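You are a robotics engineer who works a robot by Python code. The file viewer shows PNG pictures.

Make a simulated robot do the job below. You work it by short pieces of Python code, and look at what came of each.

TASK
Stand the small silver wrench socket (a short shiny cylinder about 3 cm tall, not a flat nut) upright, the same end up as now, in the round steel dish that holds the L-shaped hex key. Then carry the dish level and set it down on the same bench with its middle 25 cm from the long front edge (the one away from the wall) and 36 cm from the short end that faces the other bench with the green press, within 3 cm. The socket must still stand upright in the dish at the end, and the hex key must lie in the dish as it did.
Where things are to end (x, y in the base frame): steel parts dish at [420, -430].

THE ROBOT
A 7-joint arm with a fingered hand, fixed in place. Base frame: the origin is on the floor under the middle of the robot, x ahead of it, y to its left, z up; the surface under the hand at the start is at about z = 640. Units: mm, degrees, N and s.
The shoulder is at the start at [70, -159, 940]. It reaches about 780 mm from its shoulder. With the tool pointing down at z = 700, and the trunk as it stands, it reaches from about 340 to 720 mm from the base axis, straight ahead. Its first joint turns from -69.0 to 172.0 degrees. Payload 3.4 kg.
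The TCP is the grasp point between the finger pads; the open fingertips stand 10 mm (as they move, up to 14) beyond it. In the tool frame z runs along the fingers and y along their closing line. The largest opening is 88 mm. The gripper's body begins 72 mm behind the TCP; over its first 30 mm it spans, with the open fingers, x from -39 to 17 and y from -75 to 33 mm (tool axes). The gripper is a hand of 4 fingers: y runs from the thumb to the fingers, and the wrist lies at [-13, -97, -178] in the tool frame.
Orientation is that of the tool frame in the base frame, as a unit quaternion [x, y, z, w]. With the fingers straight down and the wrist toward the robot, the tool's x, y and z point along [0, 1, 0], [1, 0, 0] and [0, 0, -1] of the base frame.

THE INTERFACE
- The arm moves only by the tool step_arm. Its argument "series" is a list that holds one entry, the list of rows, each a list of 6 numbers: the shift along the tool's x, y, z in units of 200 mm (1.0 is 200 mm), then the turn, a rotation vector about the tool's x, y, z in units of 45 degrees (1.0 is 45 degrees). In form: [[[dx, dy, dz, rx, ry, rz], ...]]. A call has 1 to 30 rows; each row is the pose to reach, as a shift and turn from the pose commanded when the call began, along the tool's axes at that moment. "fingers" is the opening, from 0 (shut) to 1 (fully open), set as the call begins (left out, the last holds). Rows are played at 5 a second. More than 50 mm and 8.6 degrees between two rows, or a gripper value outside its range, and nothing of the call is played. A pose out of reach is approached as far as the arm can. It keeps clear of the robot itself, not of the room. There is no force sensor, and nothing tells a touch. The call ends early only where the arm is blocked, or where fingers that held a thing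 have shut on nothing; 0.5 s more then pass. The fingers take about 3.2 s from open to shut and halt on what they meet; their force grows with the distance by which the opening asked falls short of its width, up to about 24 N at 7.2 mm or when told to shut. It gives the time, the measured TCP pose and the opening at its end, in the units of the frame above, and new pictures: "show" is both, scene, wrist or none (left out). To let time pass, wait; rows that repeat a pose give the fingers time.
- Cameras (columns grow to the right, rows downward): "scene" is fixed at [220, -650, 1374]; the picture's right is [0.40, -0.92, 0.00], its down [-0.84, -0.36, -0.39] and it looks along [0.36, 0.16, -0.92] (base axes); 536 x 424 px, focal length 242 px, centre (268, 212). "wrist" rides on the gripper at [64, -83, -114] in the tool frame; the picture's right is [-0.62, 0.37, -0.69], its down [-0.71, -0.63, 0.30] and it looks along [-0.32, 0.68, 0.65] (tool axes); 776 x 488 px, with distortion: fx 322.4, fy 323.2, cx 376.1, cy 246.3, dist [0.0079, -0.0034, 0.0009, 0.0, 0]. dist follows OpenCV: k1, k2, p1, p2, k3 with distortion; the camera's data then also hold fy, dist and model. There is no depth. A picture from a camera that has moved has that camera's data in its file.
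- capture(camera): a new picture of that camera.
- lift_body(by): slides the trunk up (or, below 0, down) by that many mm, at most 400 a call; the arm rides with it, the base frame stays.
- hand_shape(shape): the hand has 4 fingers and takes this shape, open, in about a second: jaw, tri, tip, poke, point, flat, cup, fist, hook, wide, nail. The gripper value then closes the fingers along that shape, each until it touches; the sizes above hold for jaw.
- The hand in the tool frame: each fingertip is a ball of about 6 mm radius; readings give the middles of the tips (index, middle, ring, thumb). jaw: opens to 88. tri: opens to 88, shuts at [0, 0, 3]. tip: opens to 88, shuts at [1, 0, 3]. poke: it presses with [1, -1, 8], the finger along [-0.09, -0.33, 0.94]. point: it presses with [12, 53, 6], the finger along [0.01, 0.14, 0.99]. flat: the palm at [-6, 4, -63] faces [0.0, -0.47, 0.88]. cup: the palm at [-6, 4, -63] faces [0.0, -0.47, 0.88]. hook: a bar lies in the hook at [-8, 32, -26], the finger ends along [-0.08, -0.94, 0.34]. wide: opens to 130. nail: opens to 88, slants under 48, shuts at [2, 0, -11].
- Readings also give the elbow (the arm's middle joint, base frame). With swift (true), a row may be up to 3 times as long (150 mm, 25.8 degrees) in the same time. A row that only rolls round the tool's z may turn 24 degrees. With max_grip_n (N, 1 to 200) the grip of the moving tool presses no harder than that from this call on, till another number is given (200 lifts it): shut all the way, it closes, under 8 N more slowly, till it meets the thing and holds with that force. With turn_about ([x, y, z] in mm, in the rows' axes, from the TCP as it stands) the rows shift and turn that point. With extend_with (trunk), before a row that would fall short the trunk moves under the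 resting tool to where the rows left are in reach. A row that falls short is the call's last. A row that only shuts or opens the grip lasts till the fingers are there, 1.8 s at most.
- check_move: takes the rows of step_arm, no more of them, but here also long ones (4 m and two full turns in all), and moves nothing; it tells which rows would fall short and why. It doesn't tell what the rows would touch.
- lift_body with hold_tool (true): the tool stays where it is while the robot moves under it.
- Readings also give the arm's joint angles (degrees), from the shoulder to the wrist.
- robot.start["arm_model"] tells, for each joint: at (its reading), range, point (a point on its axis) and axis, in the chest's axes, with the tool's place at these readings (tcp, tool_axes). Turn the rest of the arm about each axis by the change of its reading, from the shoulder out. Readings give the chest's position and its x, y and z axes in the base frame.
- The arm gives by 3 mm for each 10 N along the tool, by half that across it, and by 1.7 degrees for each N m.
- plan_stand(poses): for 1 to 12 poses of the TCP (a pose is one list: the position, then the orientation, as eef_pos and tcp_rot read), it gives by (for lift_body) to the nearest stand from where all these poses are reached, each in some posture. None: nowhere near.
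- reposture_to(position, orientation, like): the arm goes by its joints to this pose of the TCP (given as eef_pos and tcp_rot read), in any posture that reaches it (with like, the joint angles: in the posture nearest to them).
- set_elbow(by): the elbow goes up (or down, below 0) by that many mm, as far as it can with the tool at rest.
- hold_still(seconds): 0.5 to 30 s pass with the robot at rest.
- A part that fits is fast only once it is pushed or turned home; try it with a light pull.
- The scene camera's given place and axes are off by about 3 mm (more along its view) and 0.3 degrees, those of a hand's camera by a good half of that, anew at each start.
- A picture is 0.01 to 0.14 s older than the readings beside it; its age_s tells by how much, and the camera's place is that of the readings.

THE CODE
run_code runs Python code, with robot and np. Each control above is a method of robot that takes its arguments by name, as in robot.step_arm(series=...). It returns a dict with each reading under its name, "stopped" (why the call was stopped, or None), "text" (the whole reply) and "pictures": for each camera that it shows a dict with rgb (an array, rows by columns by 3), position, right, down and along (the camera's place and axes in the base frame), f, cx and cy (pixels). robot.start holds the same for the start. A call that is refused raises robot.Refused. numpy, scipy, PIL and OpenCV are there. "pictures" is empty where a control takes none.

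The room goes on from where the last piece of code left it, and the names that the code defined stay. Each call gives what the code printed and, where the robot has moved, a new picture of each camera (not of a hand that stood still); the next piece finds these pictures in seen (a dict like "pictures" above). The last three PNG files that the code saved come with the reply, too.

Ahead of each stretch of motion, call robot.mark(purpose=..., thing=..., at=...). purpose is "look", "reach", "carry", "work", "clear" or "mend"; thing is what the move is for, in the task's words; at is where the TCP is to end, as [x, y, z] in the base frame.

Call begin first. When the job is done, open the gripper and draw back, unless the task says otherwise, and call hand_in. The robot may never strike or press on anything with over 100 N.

Request:
begin()

```text
The code runs in /workdir/runs/start0.
time: 0.0
eef_pos: [373.3, -403.4, 850.4]
tcp_rot: [0.707, 0.707, 0.001, 0.001]
gripper_width: 87.4
shape: jaw
fingertips: [[4.8, 49.0, 1.9], [-9.1, 49.6, 3.5], [-22.5, 49.0, 0.6], [-0.1, -49.9, 1.1]]
joint angles: [147.0, -5.1, -65.4, 118.8, -98.0, 61.2, 72.6]
elbow: [233.1, -158.1, 1168.4]
trunk travel left (down, up): [-562.0, 278.0]
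chest position: [-0.1, -2.4, 939.7]
chest axes: [[1.0, 0.0002, -0.0003], [-0.0002, 1.0, 0.0013], [0.0003, -0.0013, 1.0]]
at 0 s; pictures: scene, wrist
```

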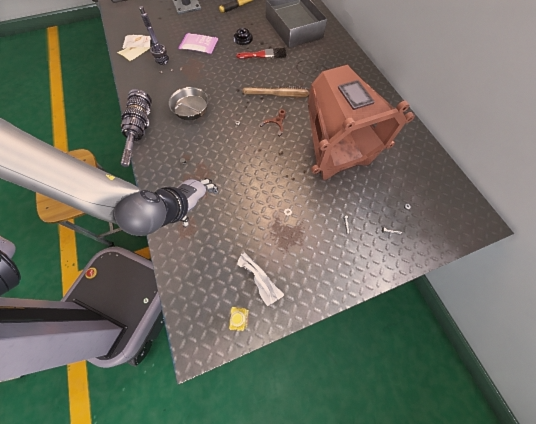

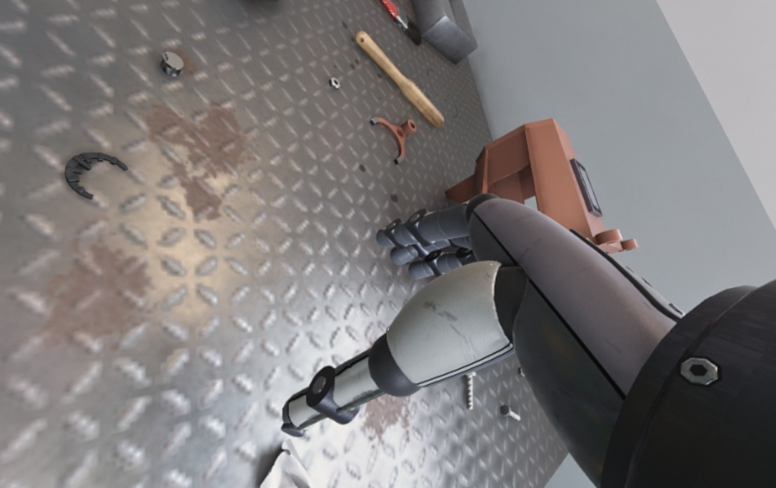

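```python
from PIL import Image
import cv2, os
print(os.getcwd())
S=robot.start
print({k:v for k,v in S.items() if k not in('pictures',)})
for c,p in S['pictures'].items():
    print(c,{k:v for k,v in p.items() if k!='rgb'})
def crop(p,x0,y0,x1,y1,s,name):
    im=Image.fromarray(p['rgb'][y0:y1,x0:x1]).resize(((x1-x0)*s,(y1-y0)*s),Image.BICUBIC); im.save(name)
sc=S['pictures']['scene']; wr=S['pictures']['wrist']
crop(sc,0,0,536,424,3,'a.png')
crop(sc,140,70,260,190,9,'b.png')
crop(wr,100,0,340,160,5,'c.png')
```

```text
/workdir/runs/start0
{'stopped': None, 'text': 'time: 0.0\neef_pos: [373.3, -403.4, 850.4]\ntcp_rot: [0.707, 0.707, 0.001, 0.001]\ngripper_width: 87.4\nshape: jaw\nfingertips: [[4.8, 49.0, 1.9], [-9.1, 49.6, 3.5], [-22.5, 49.0, 0.6], [-0.1, -49.9, 1.1]]\njoint angles: [147.0, -5.1, -65.4, 118.8, -98.0, 61.2, 72.6]\nelbow: [233.1, -158.1, 1168.4]\ntrunk travel left (down, up): [-562.0, 278.0]\nchest position: [-0.1, -2.4, 939.7]\nchest axes: [[1.0, 0.0002, -0.0003], [-0.0002, 1.0, 0.0013], [0.0003, -0.0013, 1.0]]', 'time': 0.0, 'eef_pos': [373.3, -403.4, 850.4], 'tcp_rot': [0.707, 0.707, 0.001, 0.001], 'gripper_width': 87.4, 'shape': 'jaw', 'fingertips': [[4.8, 49.0, 1.9], [-9.1, 49.6, 3.5], [-22.5, 49.0, 0.6], [-0.1, -49.9, 1.1]], 'joint angles': [147.0, -5.1, -65.4, 118.8, -98.0, 61.2, 72.6], 'elbow': [233.1, -158.1, 1168.4], 'trunk travel left (down, up)': [-562.0, 278.0], 'chest position': [-0.1, -2.4, 939.7], 'chest axes': [[1.0, 0.0002, -0.0003], [-0.0002, 1.0, 0.0013], [0.0003, -0.0013, 1.0]], 'arm_model': {'at': [146.98, -5.07, -65.43, 118.85, -98.04, 61.15, 72.61], 'range': [[-66.0, 170.0], [-23.0, 147.0], [-147.0, 147.0], [2.0, 144.0], [-164.0, 164.0], [-115.0, 115.0], [-172.0, 172.0]], 'point': [[69.7, -91.0, 0.4], [69.7, -157.6, 0.5], [115.2, -150.1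, 70.6], [232.7, -158.5, 229.6], [259.3, -247.0, 197.7], [275.6, -413.3, 90.1], [308.7, -413.4, 46.2]], 'axis': [[0.0, -1.0, 0.0013], [0.8386, -0.0007, -0.5447], [0.5426, 0.0894, 0.8352], [0.7427, 0.4134, -0.5267], [0.0819, -0.8368, -0.5413], [0.7619, -0.2975, 0.5753], [0.6023, -0.0012, -0.7983]], 'slides': [False, False, False, False, False, False, False], 'tcp': [372.6, -401.0, -87.7], 'tool_axes': [[-0.0004, 1.0, -0.0018], [1.0, 0.0004, 0.0006], [0.0006, -0.0018, -1.0]]}}
scene {'position': array([ 220., -650., 1374.]), 'right': array([ 0.3973, -0.9177,  0.    ]), 'down': array([-0.8432, -0.365 , -0.3947]), 'along': array([ 0.3622,  0.1568, -0.9188]), 'f': 242.4, 'cx': 268.0, 'cy': 212.0, 'age_s': 0.089}
wrist {'position': array([ 289.9, -338.4,  964.8]), 'right': array([ 0.3683, -0.6206,  0.6923]), 'down': array([-0.6301, -0.7142, -0.3049]), 'along': array([ 0.6836, -0.3239, -0.6541]), 'f': 322.4, 'cx': 376.1, 'cy': 246.3, 'fy': 323.2, 'dist': array([ 0.0079, -0.0034,  0.0009,  0.    ,  0.    ]), 'model': 'radial', 'age_s': 0.079}
at 0 s; pictures: a.png, b.png, c.png
```

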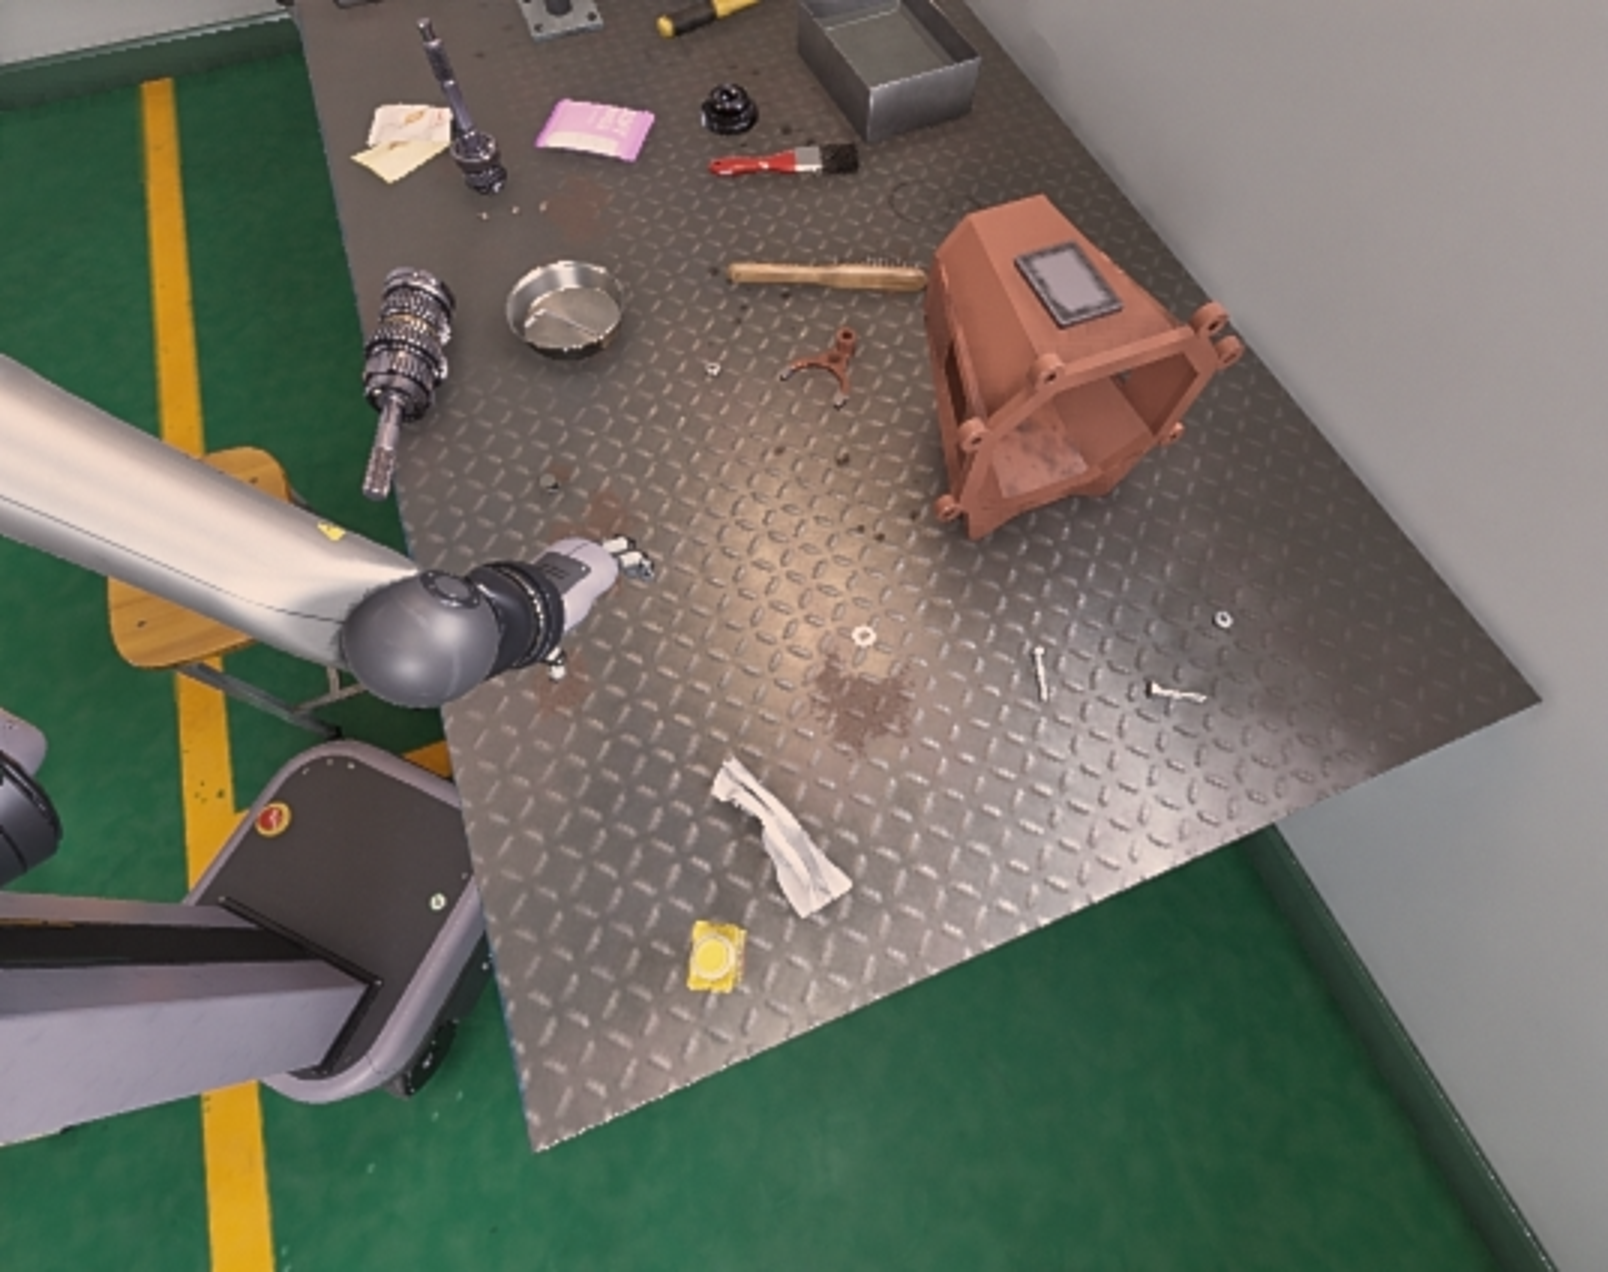

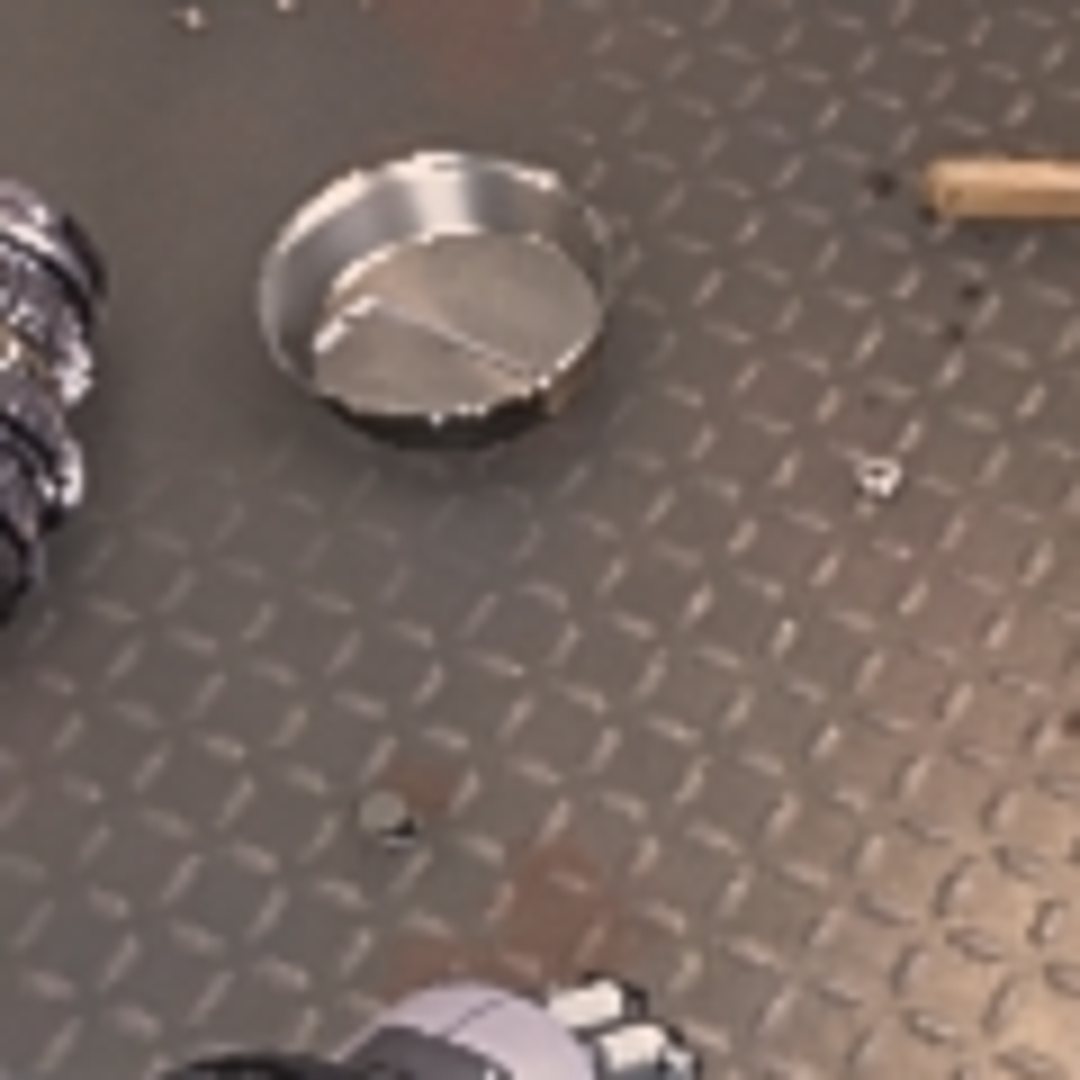

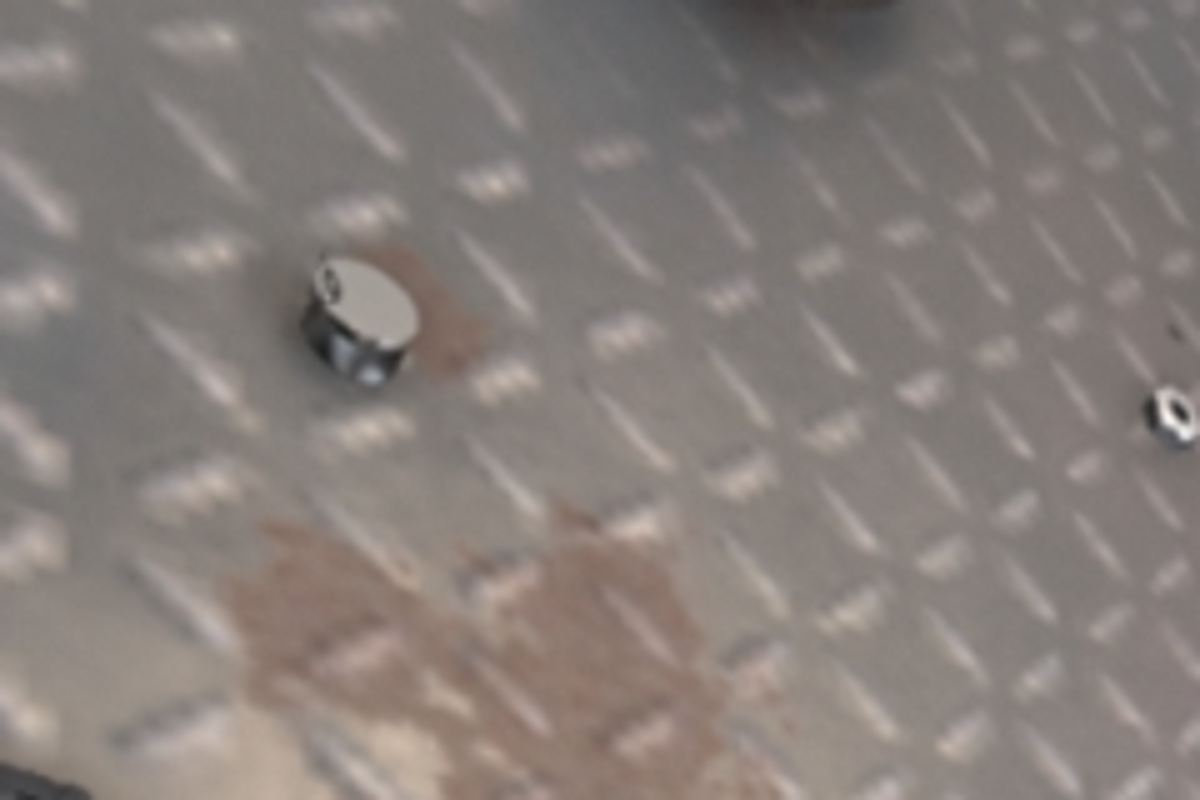

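```python
from scipy.spatial.transform import Rotation as R
from scipy.optimize import least_squares
np.set_printoptions(precision=2,suppress=True)
def ray(p,u,v):
    if 'dist' in p:
        K=np.array([[p['f'],0,p['cx']],[0,p['fy'],p['cy']],[0,0,1]])
        x,y=cv2.undistortPoints(np.array([[[u,v]]],float),K,np.array(p['dist']))[0,0]
    else:
        x,y=(u-p['cx'])/p['f'],(v-p['cy'])/p['f']
    d=x*p['right']+y*p['down']+p['along']
    return np.array(p['position']),d/np.linalg.norm(d)
def onz(p,u,v,z):
    o,d=ray(p,u,v); return o+d*(z-o[2])/d[2]
def proj(p,P):
    P=np.atleast_2d(P)-p['position']
    X=np.c_[P@p['right'],P@p['down'],P@p['along']]
    if 'dist' in p:
        K=np.array([[p['f'],0,p['cx']],[0,p['fy'],p['cy']],[0,0,1]])
        return cv2.projectPoints(X,np.zeros(3),np.zeros(3),K,np.array(p['dist']))[0][:,0]
    return np.c_[p['cx']+p['f']*X[:,0]/X[:,2],p['cy']+p['f']*X[:,1]/X[:,2]]
def tri(*obs):
    A=np.zeros((3,3));b=np.zeros(3);rs=[]
    for p,u,v in obs:
        o,d=ray(p,u,v);M=np.eye(3)-np.outer(d,d);A+=M;b+=M@o;rs.append((o,M))
    X=np.linalg.solve(A,b)
    return X,[round(float(np.linalg.norm(M@(X-o))),1) for o,M in rs]
print('socket top',tri((sc,140+383/9-.5,70+811/9-.5),(wr,100+367/5-.5,303/5-.5)))
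print('nut',tri((sc,140+879/9-.5,70+475/9-.5),(wr,100+1176/5-.5,411/5-.5)))
print('fork ends',tri((sc,785/3-.5,377/3-.5),(wr,373,121)),tri((sc,838/3-.5,403/3-.5),(wr,397,162)))
for n,(u,v) in dict(c1=(535/3,1152/3),c2=(1541/3,700/3),e=(295/3,10/3),e2=(440/3,700/3)).items(): print(n,onz(sc,u,v,640))
for z in (640,670,680):
  print(z,[onz(sc,140+u/9-.5,70+v/9-.5,z) for u,v in [(258,300),(615,265),(435,152),(440,418)]])
print('clip',onz(wr,95,175,640))
print(proj(sc,[420,-430,640]),proj(wr,[420,-430,640]))
def topview(p,x0,x1,y0,y1,z,s,name=None):
    # up = +x, left=+y
    xs=np.arange(x1,x0,-1/s); ys=np.arange(y1,y0,-1/s)
    X,Y=np.meshgrid(xs,ys,indexing='ij')
    P=np.c_[X.ravel(),Y.ravel(),np.full(X.size,z)]
    Q=P-p['position']; a=Q@p['along']; x=Q@p['right']/a; y=Q@p['down']/a
    if 'dist' in p:
        k1,k2,p1,p2,k3=p['dist']; r2=x*x+y*y; f=1+k1*r2+k2*r2*r2
        xd=x*f+2*p1*x*y; yd=y*f+p1*(r2+2*y*y); u=p['cx']+p['f']*xd; v=p['cy']+p['fy']*yd
        u[r2>4]=-10
    else: u=p['cx']+p['f']*x; v=p['cy']+p['f']*y
    u[a<=0]=-10
    im=cv2.remap(p['rgb'],u.reshape(X.shape).astype('f'),v.reshape(X.shape).astype('f'),cv2.INTER_CUBIC).copy()
    st=50 if (x1-x0)>250 else 20
    for x in range(int(np.ceil(x0/st)*st),int(x1),st):
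        r=int((x1-x)*s); cv2.line(im,(0,r),(12,r),(255,255,0),1); cv2.putText(im,str(x),(14,r+4),0,.4,(255,255,0))
    for y in range(int(np.ceil(y0/st)*st),int(y1),st):
        c=int((y1-y)*s); cv2.line(im,(c,0),(c,12),(255,255,0),1); cv2.putText(im,str(y),(c-12,24),0,.4,(255,255,0))
    if name: Image.fromarray(im).save(name)
    return im
topview(sc,100,900,-850,250,640,1.2,'a.png');topview(wr,100,900,-850,250,640,1.2,'b.png')
```

```text
socket top (array([ 561.18, -177.17,  664.36]), [4.2, 4.2])
nut (array([ 797.86, -273.04,  655.25]), [3.0, 3.0])
fork ends (array([ 824.41, -360.85,  652.57]), [1.8, 1.8]) (array([ 809.21, -441.02,  653.26]), [4.5, 4.5])
c1 [ -14.54 -504.73  640.  ]
c2 [  751.63 -1269.96   640.  ]
e [1246.75  761.32  640.  ]
e2 [ 288.6  -200.43  640.  ]
640 [array([792.81,  42.49, 640.  ]), array([876.22, -95.72, 640.  ]), array([906.2 ,  17.39, 640.  ]), array([764.78, -69.61, 640.  ])]
670 [array([769.4 ,  14.19, 670.  ]), array([ 849.4 , -118.37,  670.  ]), array([878.15,  -9.89, 670.  ]), array([742.51, -93.34, 670.  ])]
680 [array([761.6 ,   4.76, 680.  ]), array([ 840.46, -125.92,  680.  ]), array([868.8 , -18.98, 680.  ]), array([ 735.09, -101.24,  680.  ])]
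clip [ 427.29 -236.53  640.  ]
[[230.02 224.65]] [[258.93 327.02]]
at 0 s; pictures: a.png, b.png
```

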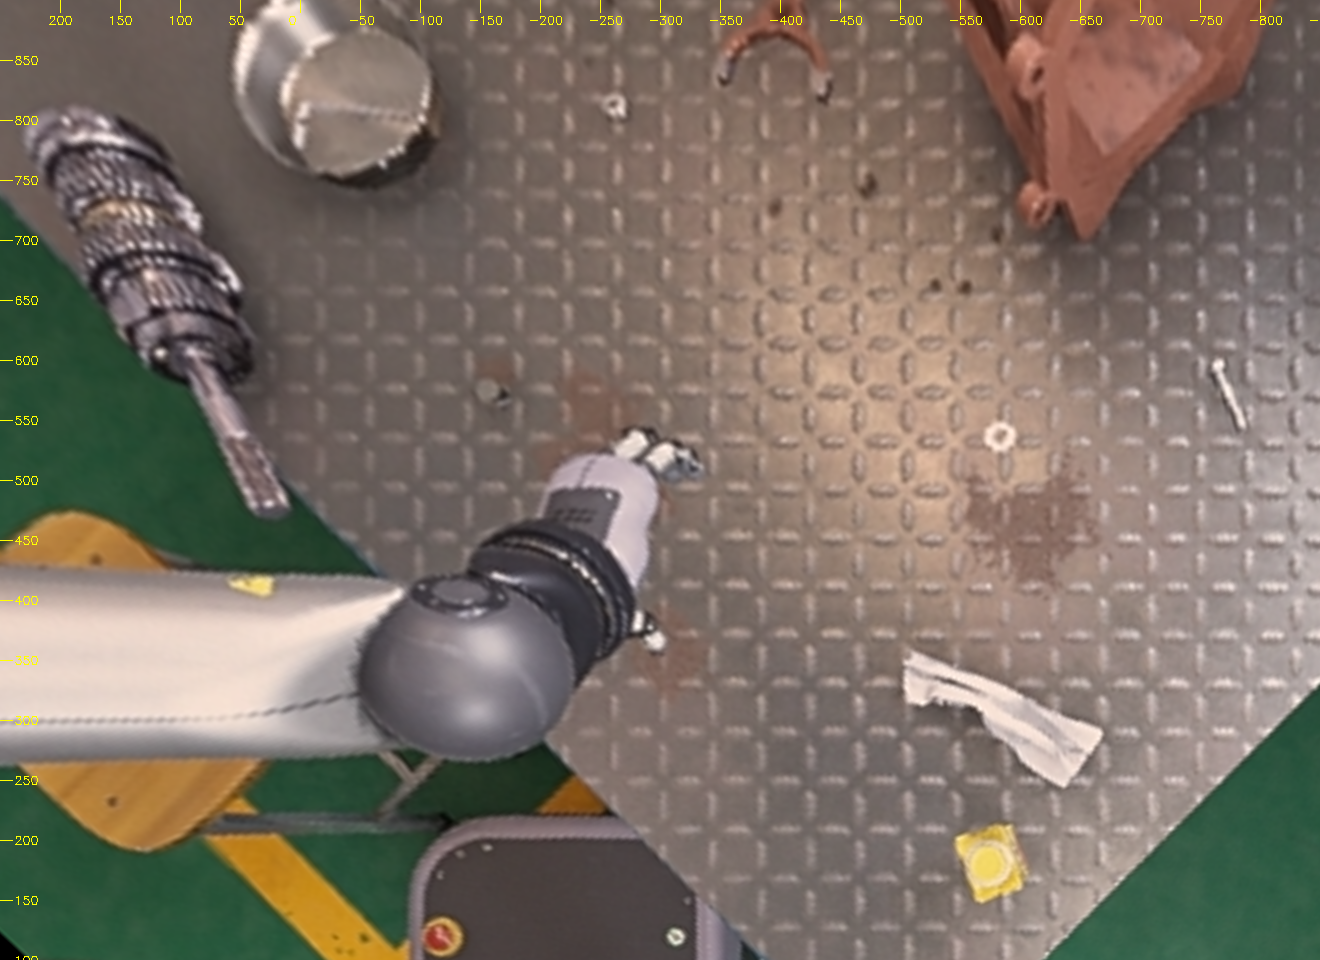

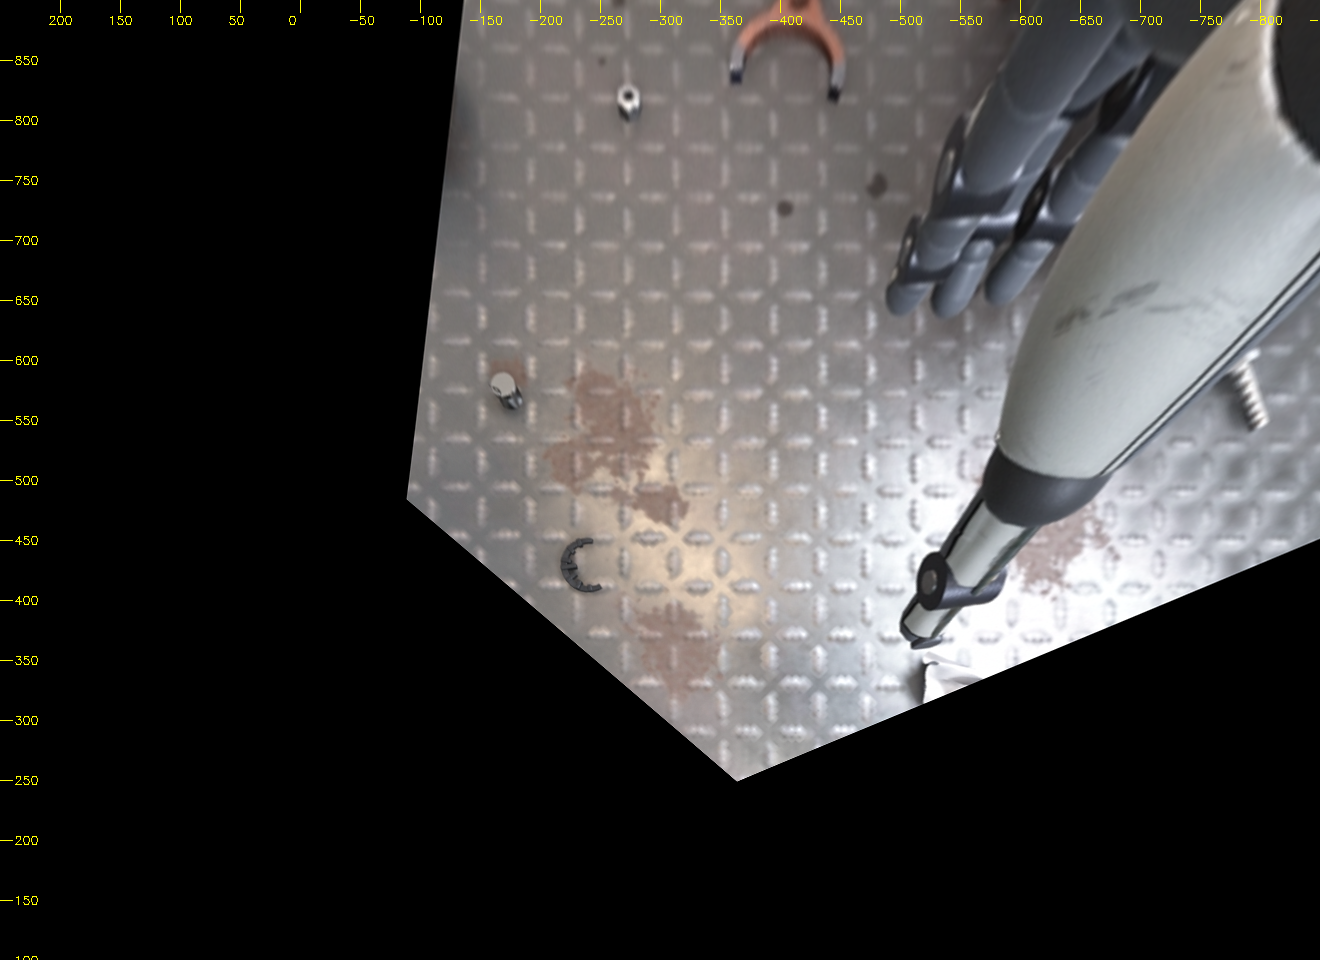

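```python
AM=S['arm_model']
q0=np.array(AM['at']);PT=np.array(AM['point']);AX=np.array(AM['axis']);AX/=np.linalg.norm(AX,axis=1)[:,None];RG=np.array(AM['range'])
T0=np.array(AM['tcp']);R0=np.array(AM['tool_axes']).T
def fk(q,chest=np.array([-0.1,-2.4,939.7])):
    Rm=np.eye(3);t=np.zeros(3);pts=[]
    for i in range(7):
        pts.append(Rm@PT[i]+t+chest)
        Ri=R.from_rotvec(AX[i]*np.radians(q[i]-q0[i])).as_matrix()
        t=t+Rm@(PT[i]-Ri@PT[i]);Rm=Rm@Ri
    return Rm@T0+t+chest,Rm@R0,np.array(pts)
for e in (2,10,15,20,25,30,40,50,60):
    q=q0.copy();q[3]=e;_,_,pts=fk(q);print(e,np.linalg.norm(pts[5]-pts[1]))
RD=np.array([[0,1,0],[1,0,0],[0,0,-1.]]).T
def ori(yaw,side,fwd):
    # yaw about base z; side: tilt about tool y (+ lifts tool x); fwd: tilt about tool x (+ tool z goes toward tool y)
    return R.from_euler('z',yaw,degrees=True).as_matrix()@RD@R.from_euler('x',-fwd,degrees=True).as_matrix()@R.from_euler('y',side,degrees=True).as_matrix()
W=np.array([-13,-97,-178.])
for yaw,side,fwd in [(0,0,20),(-30,30,0),(-40,35,0),(-45,40,0),(-45,45,0),(-30,30,10),(50,-30,0),(55,-35,0),(55,-40,0)]:
    M=ori(yaw,side,fwd);w=np.array([775,-72,665])+M@W
    print(yaw,side,fwd,'x',M[:,0],'y',M[:,1],'z',M[:,2],'wrist',w,np.hypot(w[0]-70,w[1]+160))
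crop(sc,160,80,216,126,20,'b.png')
topview(sc,700,920,-170,60,645,4,'a.png');
crop(sc,150,160,240,240,12,'c.png')
```

```text
2 572.8706307682482
10 574.7650022807394
15 574.5276972839544
20 573.1972620150572
25 570.7762326381555
30 567.2692243669911
40 557.0260715183857
50 542.5458812941329
60 523.9390441993957
0 0 20 x [0. 1. 0.] y [0.94 0.   0.34] z [ 0.34  0.   -0.94] wrist [622.97 -85.   799.09] 558.0332208451797
-30 30 0 x [0.43 0.75 0.5 ] y [ 0.87 -0.5   0.  ] z [ 0.25  0.43 -0.87] wrist [ 640.87 -110.33  812.65] 573.0234668477336
-40 35 0 x [0.53 0.63 0.57] y [ 0.77 -0.64  0.  ] z [ 0.37  0.44 -0.82] wrist [628.22 -96.02 803.35] 561.8770188560696
-45 40 0 x [0.54 0.54 0.64] y [ 0.71 -0.71  0.  ] z [ 0.45  0.45 -0.77] wrist [618.46 -91.36 793.  ] 552.7432243720076
-45 45 0 x [0.5  0.5  0.71] y [ 0.71 -0.71  0.  ] z [ 0.5   0.5  -0.71] wrist [610.91 -98.91 781.67] 544.3493662213016
-30 30 10 x [0.36 0.79 0.49] y [ 0.85 -0.49  0.17] z [ 0.38  0.36 -0.85] wrist [619.94 -98.24 793.57] 553.3947505778995
50 -30 0 x [-0.66  0.56 -0.5 ] y [0.64 0.77 0.  ] z [ 0.38 -0.32 -0.87] wrist [653.1  -96.33 825.65] 586.5613513124808
55 -35 0 x [-0.67  0.47 -0.57] y [0.57 0.82 0.  ] z [ 0.47 -0.33 -0.82] wrist [644.45 -99.01 818.27] 577.6826392710245
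55 -40 0 x [-0.63  0.44 -0.64] y [0.57 0.82 0.  ] z [ 0.53 -0.37 -0.77] wrist [633.8  -91.54 809.71] 567.9372455746474
at 0 s; pictures: b.png, a.png, c.png
```

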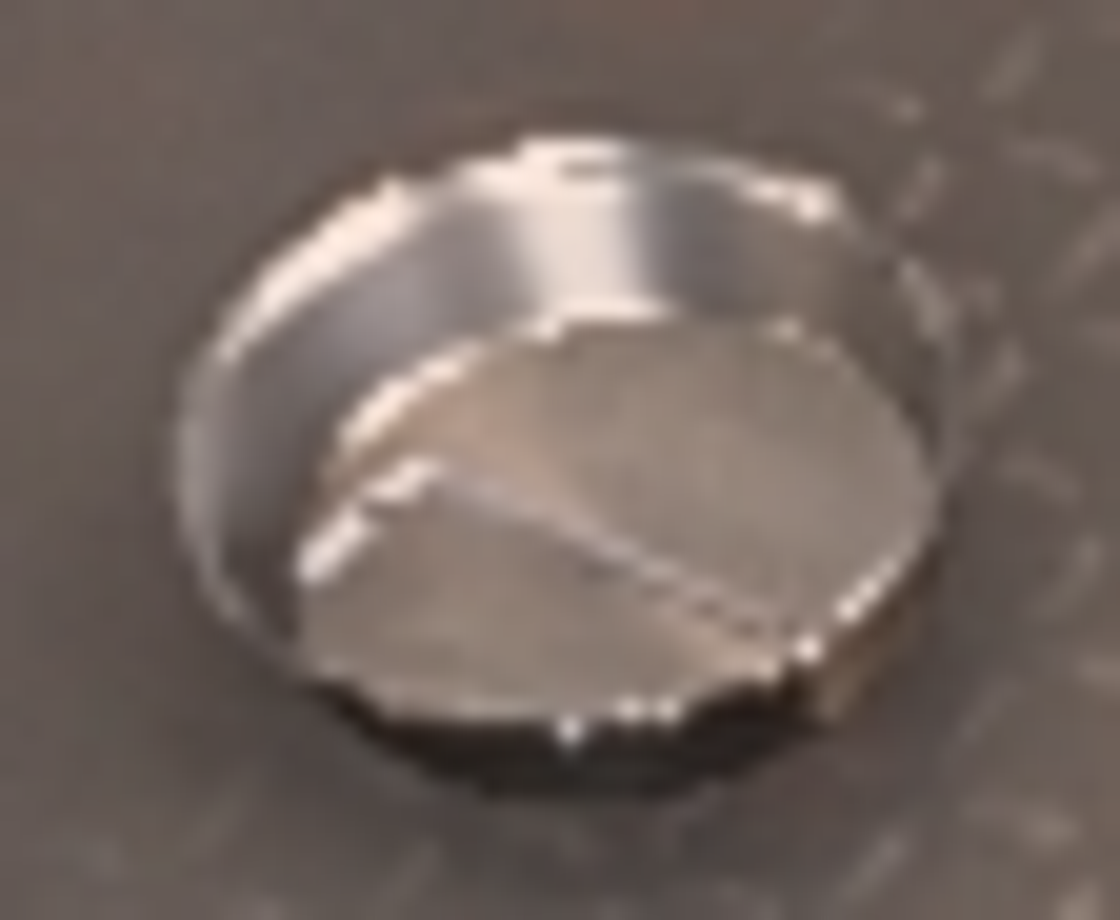

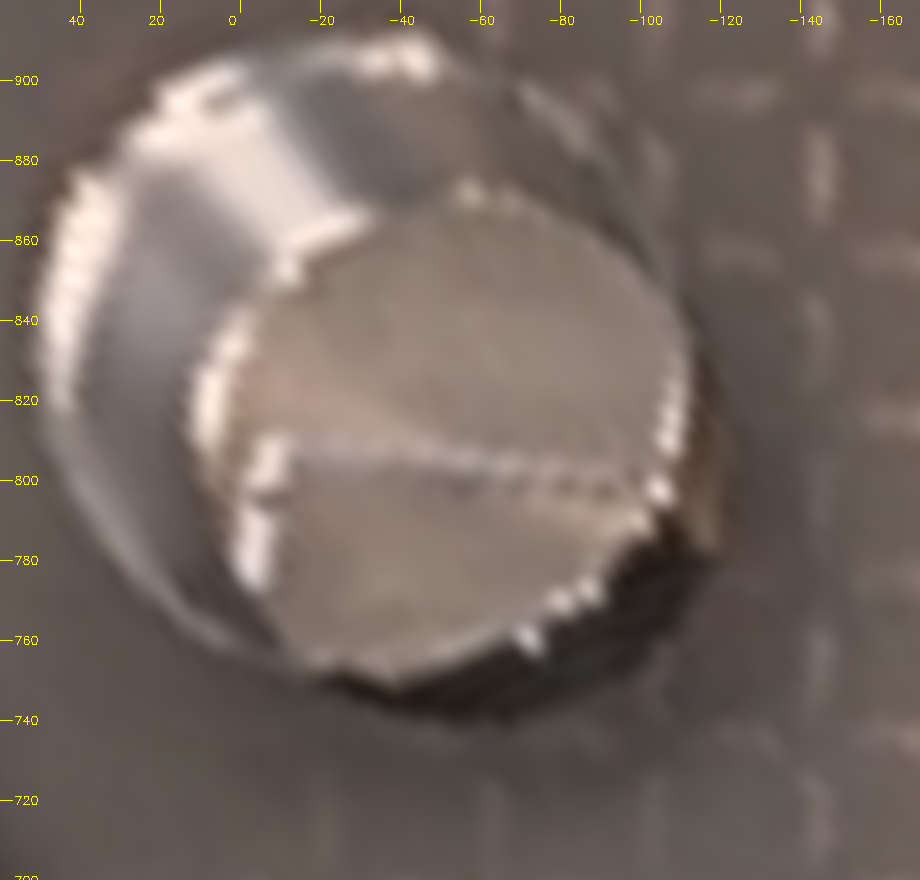

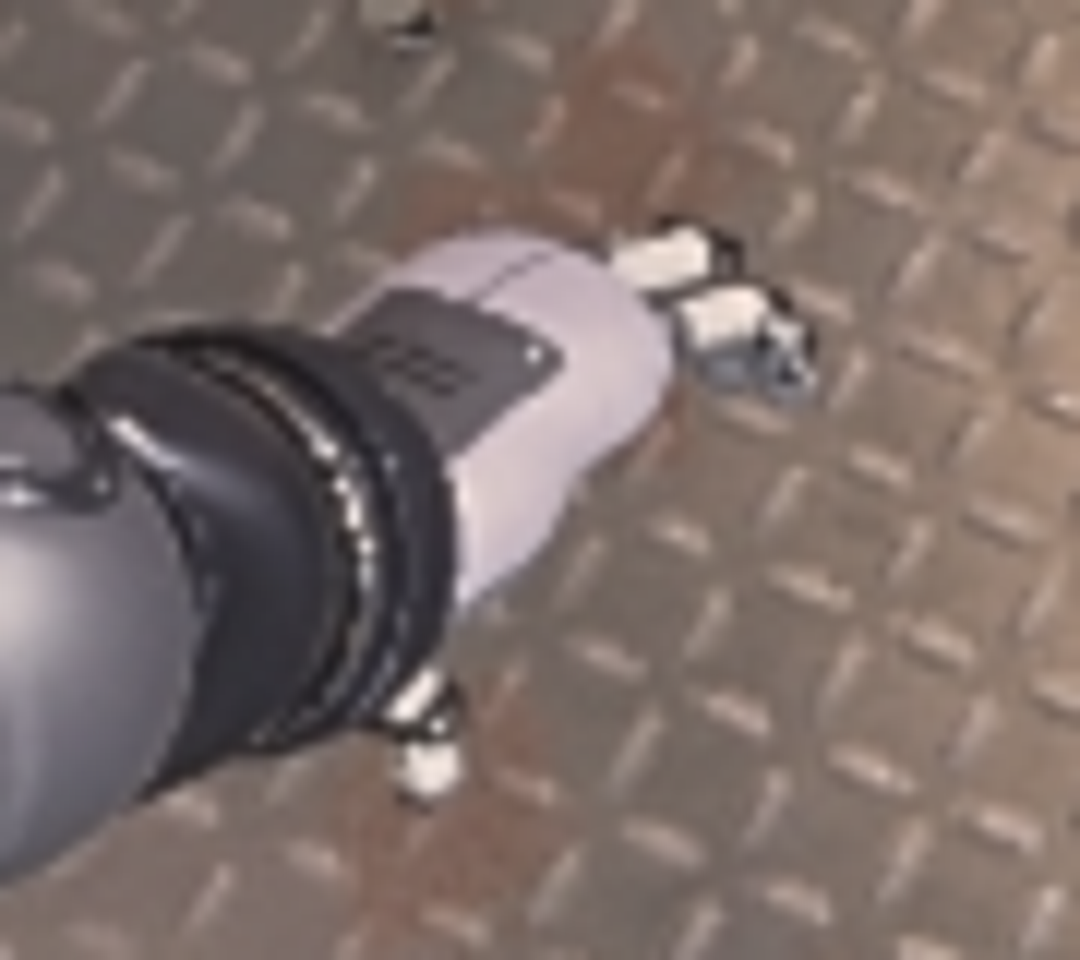

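```python
from scipy.spatial.transform import Slerp
from scipy.interpolate import CubicSpline, PchipInterpolator
last=S; LOG=[S]
def pose(r=None):
    r=r or last
    return np.array(r['eef_pos'],float),R.from_quat(r['tcp_rot']).as_matrix()
def rows_from(poses,base=None):
    p0,M0=base or pose()
    return [[*map(float,M0.T@(np.array(p)-p0)/200),*map(float,np.degrees(R.from_matrix(M0.T@M).as_rotvec())/45)] for p,M in poses]
def line(p1,M1=None,step=30,astep=5,n=None,base=None,via=None):
    p0,M0=base or pose(); p1=np.array(p1,float); M1=M0 if M1 is None else M1
    C=[p0]+[np.array(v,float) for v in (via or [])]+[p1]
    from math import comb
    k=len(C)-1
    tt=np.linspace(0,1,400); B=sum(comb(k,i)*np.outer(tt**i*(1-tt)**(k-i),C[i]) for i in range(k+1))
    L=np.r_[0,np.cumsum(np.linalg.norm(np.diff(B,axis=0),axis=1))]
    ang=np.degrees(R.from_matrix(M0.T@M1).magnitude())
    n=n or int(min(30,max(2,np.ceil(1.5*L[-1]/step),np.ceil(1.5*ang/astep))))
    sl=Slerp([0,1],R.from_matrix([M0,M1])); out=[]
    for i in range(1,n+1):
        t=i/n; s=min(1,3*t*t-2*t**3)
        out.append((np.array([np.interp(s*L[-1],L,B[:,j]) for j in range(3)]),sl(s).as_matrix()))
    return out
def rec(r):
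    global last
    last=r;LOG.append(r);print(r['text']);return r
def play(poses,base=None,**kw):
    return rec(robot.step_arm(series=[rows_from(poses,base)],**kw))
def Q(M): return list(map(float,R.from_matrix(M).as_quat()))
for f in (12,14,16,18,20):
    print(f,robot.plan_stand(poses=[[775,-65,662]+Q(ori(3,0,f)),[770,-65,710]+Q(ori(3,0,f)),[560,-178,660]+Q(ori(3,0,f))])['text'])
print(robot.check_move(series=[rows_from(line([535,-180,845],ori(3,0,16)))])['text'])
def wcam(p,M):
    p0,M0=pose(S); d=dict(wr); 
    d['position']=np.array(p)+M@M0.T@(wr['position']-p0)
    for k in('right','down','along'): d[k]=M@M0.T@wr[k]
    return d
for p in ([535,-180,845],[535,-180,730],[560,-178,660]):
    print(p,proj(wcam(p,ori(3,0,16)),np.array([[560,-178,660],[805,-60,645],[805,20,675],[730,-60,675],[750,-5,675.]])).tolist())
crop(wr,150,40,196,86,22,'c.png')
```

```text
12 by: None
14 by: None
16 by: None
18 by: None
20 by: None
every row is in reach
fingertips at the last pose, as now bent (base frame): [[582.0, -171.0, 856.0], [584.0, -185.0, 856.0], [584.0, -199.0, 859.0], [487.0, -181.0, 830.0]]
[535, -180, 845] [[190.91063272455673, 374.95429010194346], [242.37326229074188, 173.96727405496634], [209.5926777920957, 108.60145489591571], [221.0208959228513, 178.56850852272967], [195.19015664628958, 133.8077905202345]]
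[535, -180, 730] [[284.45610072780846, 321.8204153296077], [298.3343383040682, 119.7459625093], [266.5277901855352, 39.332004857445355], [287.45739426332125, 111.58310785919778], [257.0917073895329, 59.81255979656339]]
[560, -178, 660] [[358.9165387362166, 307.13035723546], [334.3894552300788, 81.89795288906203], [301.4287029405274, -16.978804241701653], [332.12373013549984, 60.76380365550946], [295.46316255046634, -1.04686495463082]]
at 0 s; pictures: scene, wrist, c.png
```

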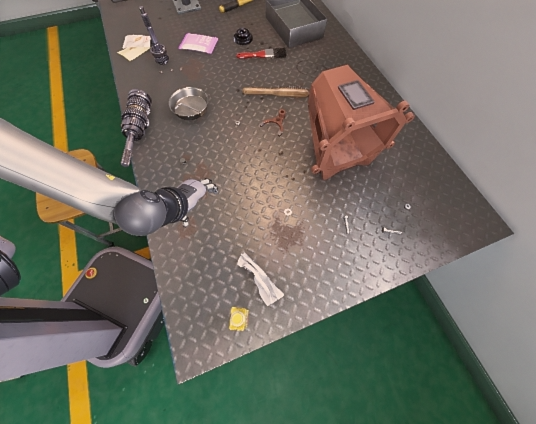

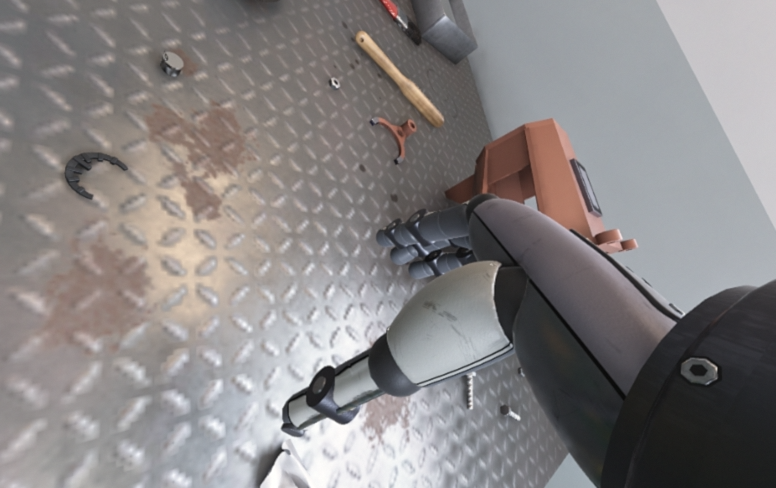

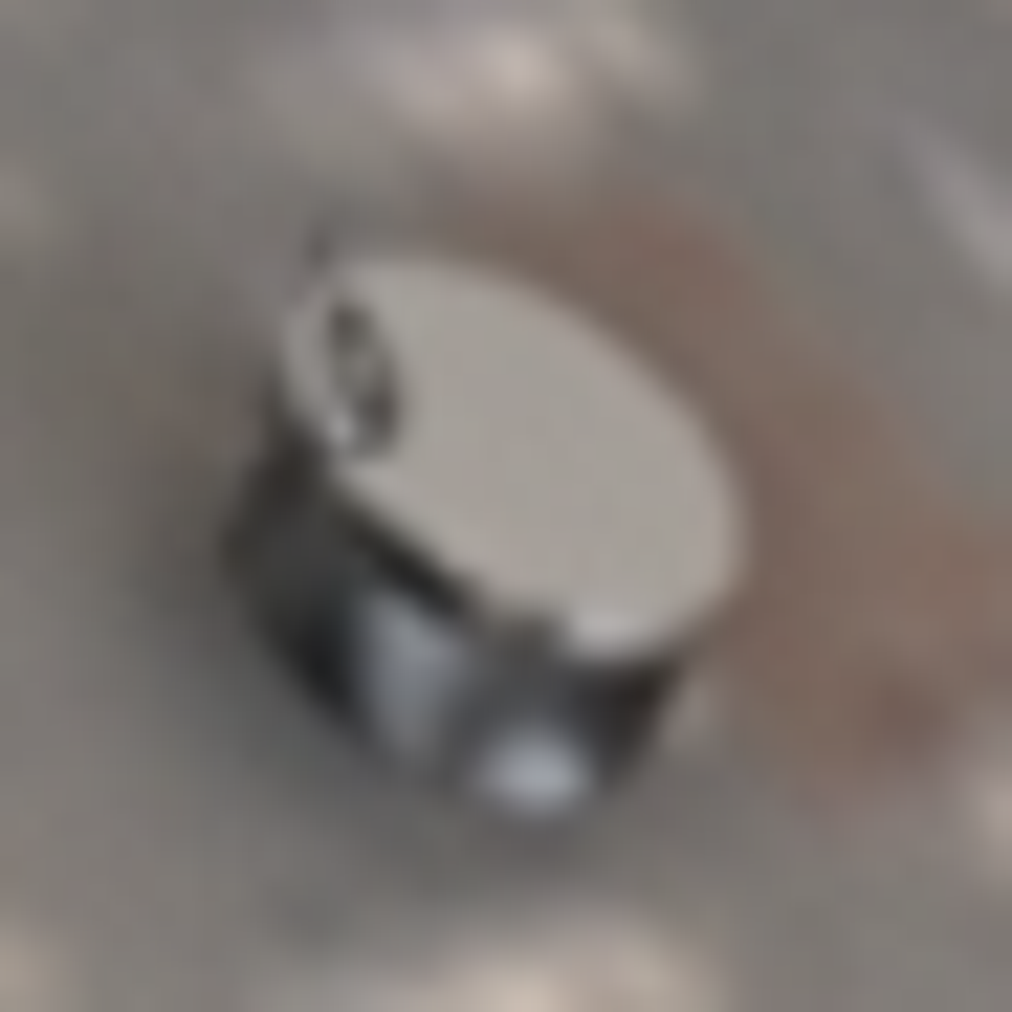

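```python
for f in (0,15,20,25,30,35,45):
    out=[]
    for x in (700,720,740,750,760,770,780,790):
        out.append((x,robot.plan_stand(poses=[[x,-65,662]+Q(ori(3,0,f))])['by']))
    print(f,out)
```

```text
0 [(700, -100.0), (720, None), (740, None), (750, None), (760, None), (770, None), (780, None), (790, None)]
15 [(700, -100.0), (720, -100.0), (740, -100.0), (750, None), (760, None), (770, None), (780, None), (790, None)]
20 [(700, -100.0), (720, -100.0), (740, -100.0), (750, -100.0), (760, -100.0), (770, None), (780, None), (790, None)]
25 [(700, -100.0), (720, -100.0), (740, -100.0), (750, -100.0), (760, -100.0), (770, -100.0), (780, None), (790, None)]
30 [(700, -100.0), (720, -100.0), (740, -100.0), (750, -100.0), (760, -100.0), (770, -100.0), (780, -200.0), (790, None)]
35 [(700, -100.0), (720, -200.0), (740, -200.0), (750, -200.0), (760, -200.0), (770, -200.0), (780, -200.0), (790, -200.0)]
45 [(700, -100.0), (720, -200.0), (740, -200.0), (750, -200.0), (760, -200.0), (770, -200.0), (780, -200.0), (790, -200.0)]
at 0 s; pictures: scene, wrist
```

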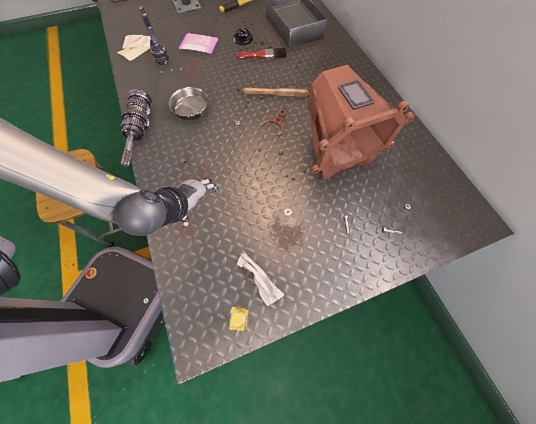

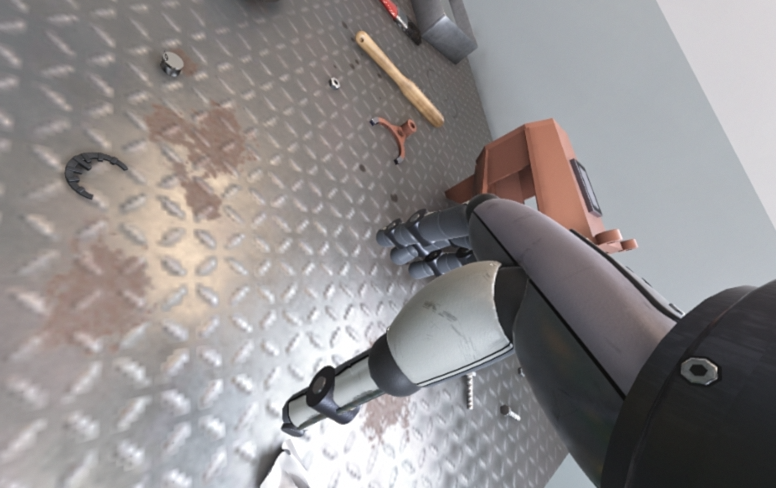

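```python
for f in (10,15,20):
    M=ori(3,0,f)
    ps=[([560,-178,790],M),([700,-90,800],M)]+[([x,-65,790],M) for x in range(740,805,5)]
    print(f,robot.check_move(series=[rows_from(ps)])['text'])
```

```text
10 would fall short: row 9, 10, 11, 12, 13, 14, 15 (row 9: the arm is stretched; short by 4.0 mm and 0.0 degrees; no clear posture reaches the last pose from here; with extend_with the robot looks for a place from which the rows are in reach)
fingertips at the last pose, as now bent (base frame): [[848.0, -56.0, 796.0], [849.0, -70.0, 795.0], [850.0, -84.0, 798.0], [750.0, -66.0, 780.0]]
15 would fall short: row 12, 13, 14, 15 (row 12: the arm is stretched; short by 6.0 mm and 0.0 degrees; no clear posture reaches the last pose from here; with extend_with the robot looks for a place from which the rows are in reach)
fingertips at the last pose, as now bent (base frame): [[847.0, -56.0, 800.0], [849.0, -70.0, 799.0], [849.0, -84.0, 802.0], [751.0, -66.0, 775.0]]
20 would fall short: row 14, 15 (row 14: the arm is stretched; short by 4.0 mm and 0.0 degrees; no clear posture reaches the last pose from here; with extend_with the robot looks for a place from which the rows are in reach)
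fingertips at the last pose, as now bent (base frame): [[846.0, -56.0, 804.0], [848.0, -70.0, 803.0], [847.0, -84.0, 806.0], [753.0, -66.0, 771.0]]
at 0 s; pictures: scene, wrist
```

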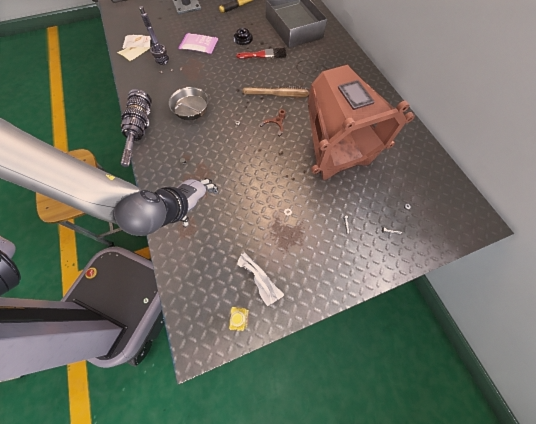

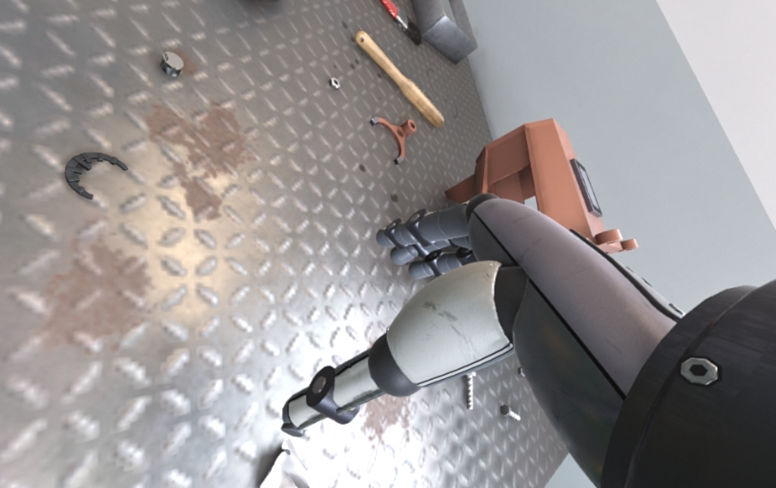

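```python
robot.mark(purpose="reach",thing="small silver wrench socket",at=[560,-178,660])
rec(robot.hand_shape(shape='tri'))
r1=play(line([548,-180,840],ori(3,0,14),step=40),fingers=0.6,show='both')
w1=r1['pictures']['wrist'];s1=r1['pictures']['scene']
crop(w1,130,70,330,230,6,'a.png')
u,v=proj(w1,[562,-178,655])[0].astype(int);crop(w1,u-35,v-35,u+35,v+35,14,'b.png')
crop(s1,60,60,300,300,5,'c.png')
```

```text
time: 0.9
eef_pos: [373.1, -403.4, 850.6]
tcp_rot: [0.707, 0.707, 0.001, 0.0]
gripper_width: 86.3
shape: tri
fingertips: [[7.6, 49.3, 1.7], [-7.1, 50.1, 3.5], [-21.2, -5.7, -42.1], [-0.1, -49.9, 1.1]]
joint angles: [147.0, -5.1, -65.5, 118.8, -98.1, 61.2, 72.7]
elbow: [233.1, -158.1, 1168.4]
trunk travel left (down, up): [-562.0, 278.0]
chest position: [-0.1, -2.4, 939.7]
chest axes: [[1.0, 0.0, -0.0003], [0.0, 1.0, 0.0013], [0.0003, -0.0013, 1.0]]
time: 4.3
eef_pos: [548.0, -178.3, 841.4]
tcp_rot: [0.683, 0.721, 0.087, 0.083]
gripper_width: 53.3
shape: tri
fingertips: [[7.1, 32.3, 2.7], [-7.8, 32.6, 2.9], [-21.1, -5.8, -46.4], [-0.4, -33.1, 3.0]]
joint angles: [156.5, -11.0, -14.1, 117.2, -59.9, 22.0, 62.8]
elbow: [204.2, -110.0, 1182.6]
joints allow a turn about the tool's z of: [10.0, -200.0]
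trunk travel left (down, up): [-562.0, 278.0]
chest position: [-0.0, -2.0, 939.9]
chest axes: [[1.0, 0.0, -0.0004], [0.0, 1.0, 0.0008], [0.0004, -0.0008, 1.0]]
at 4 s; pictures: scene, wrist, a.png, b.png, c.png
```

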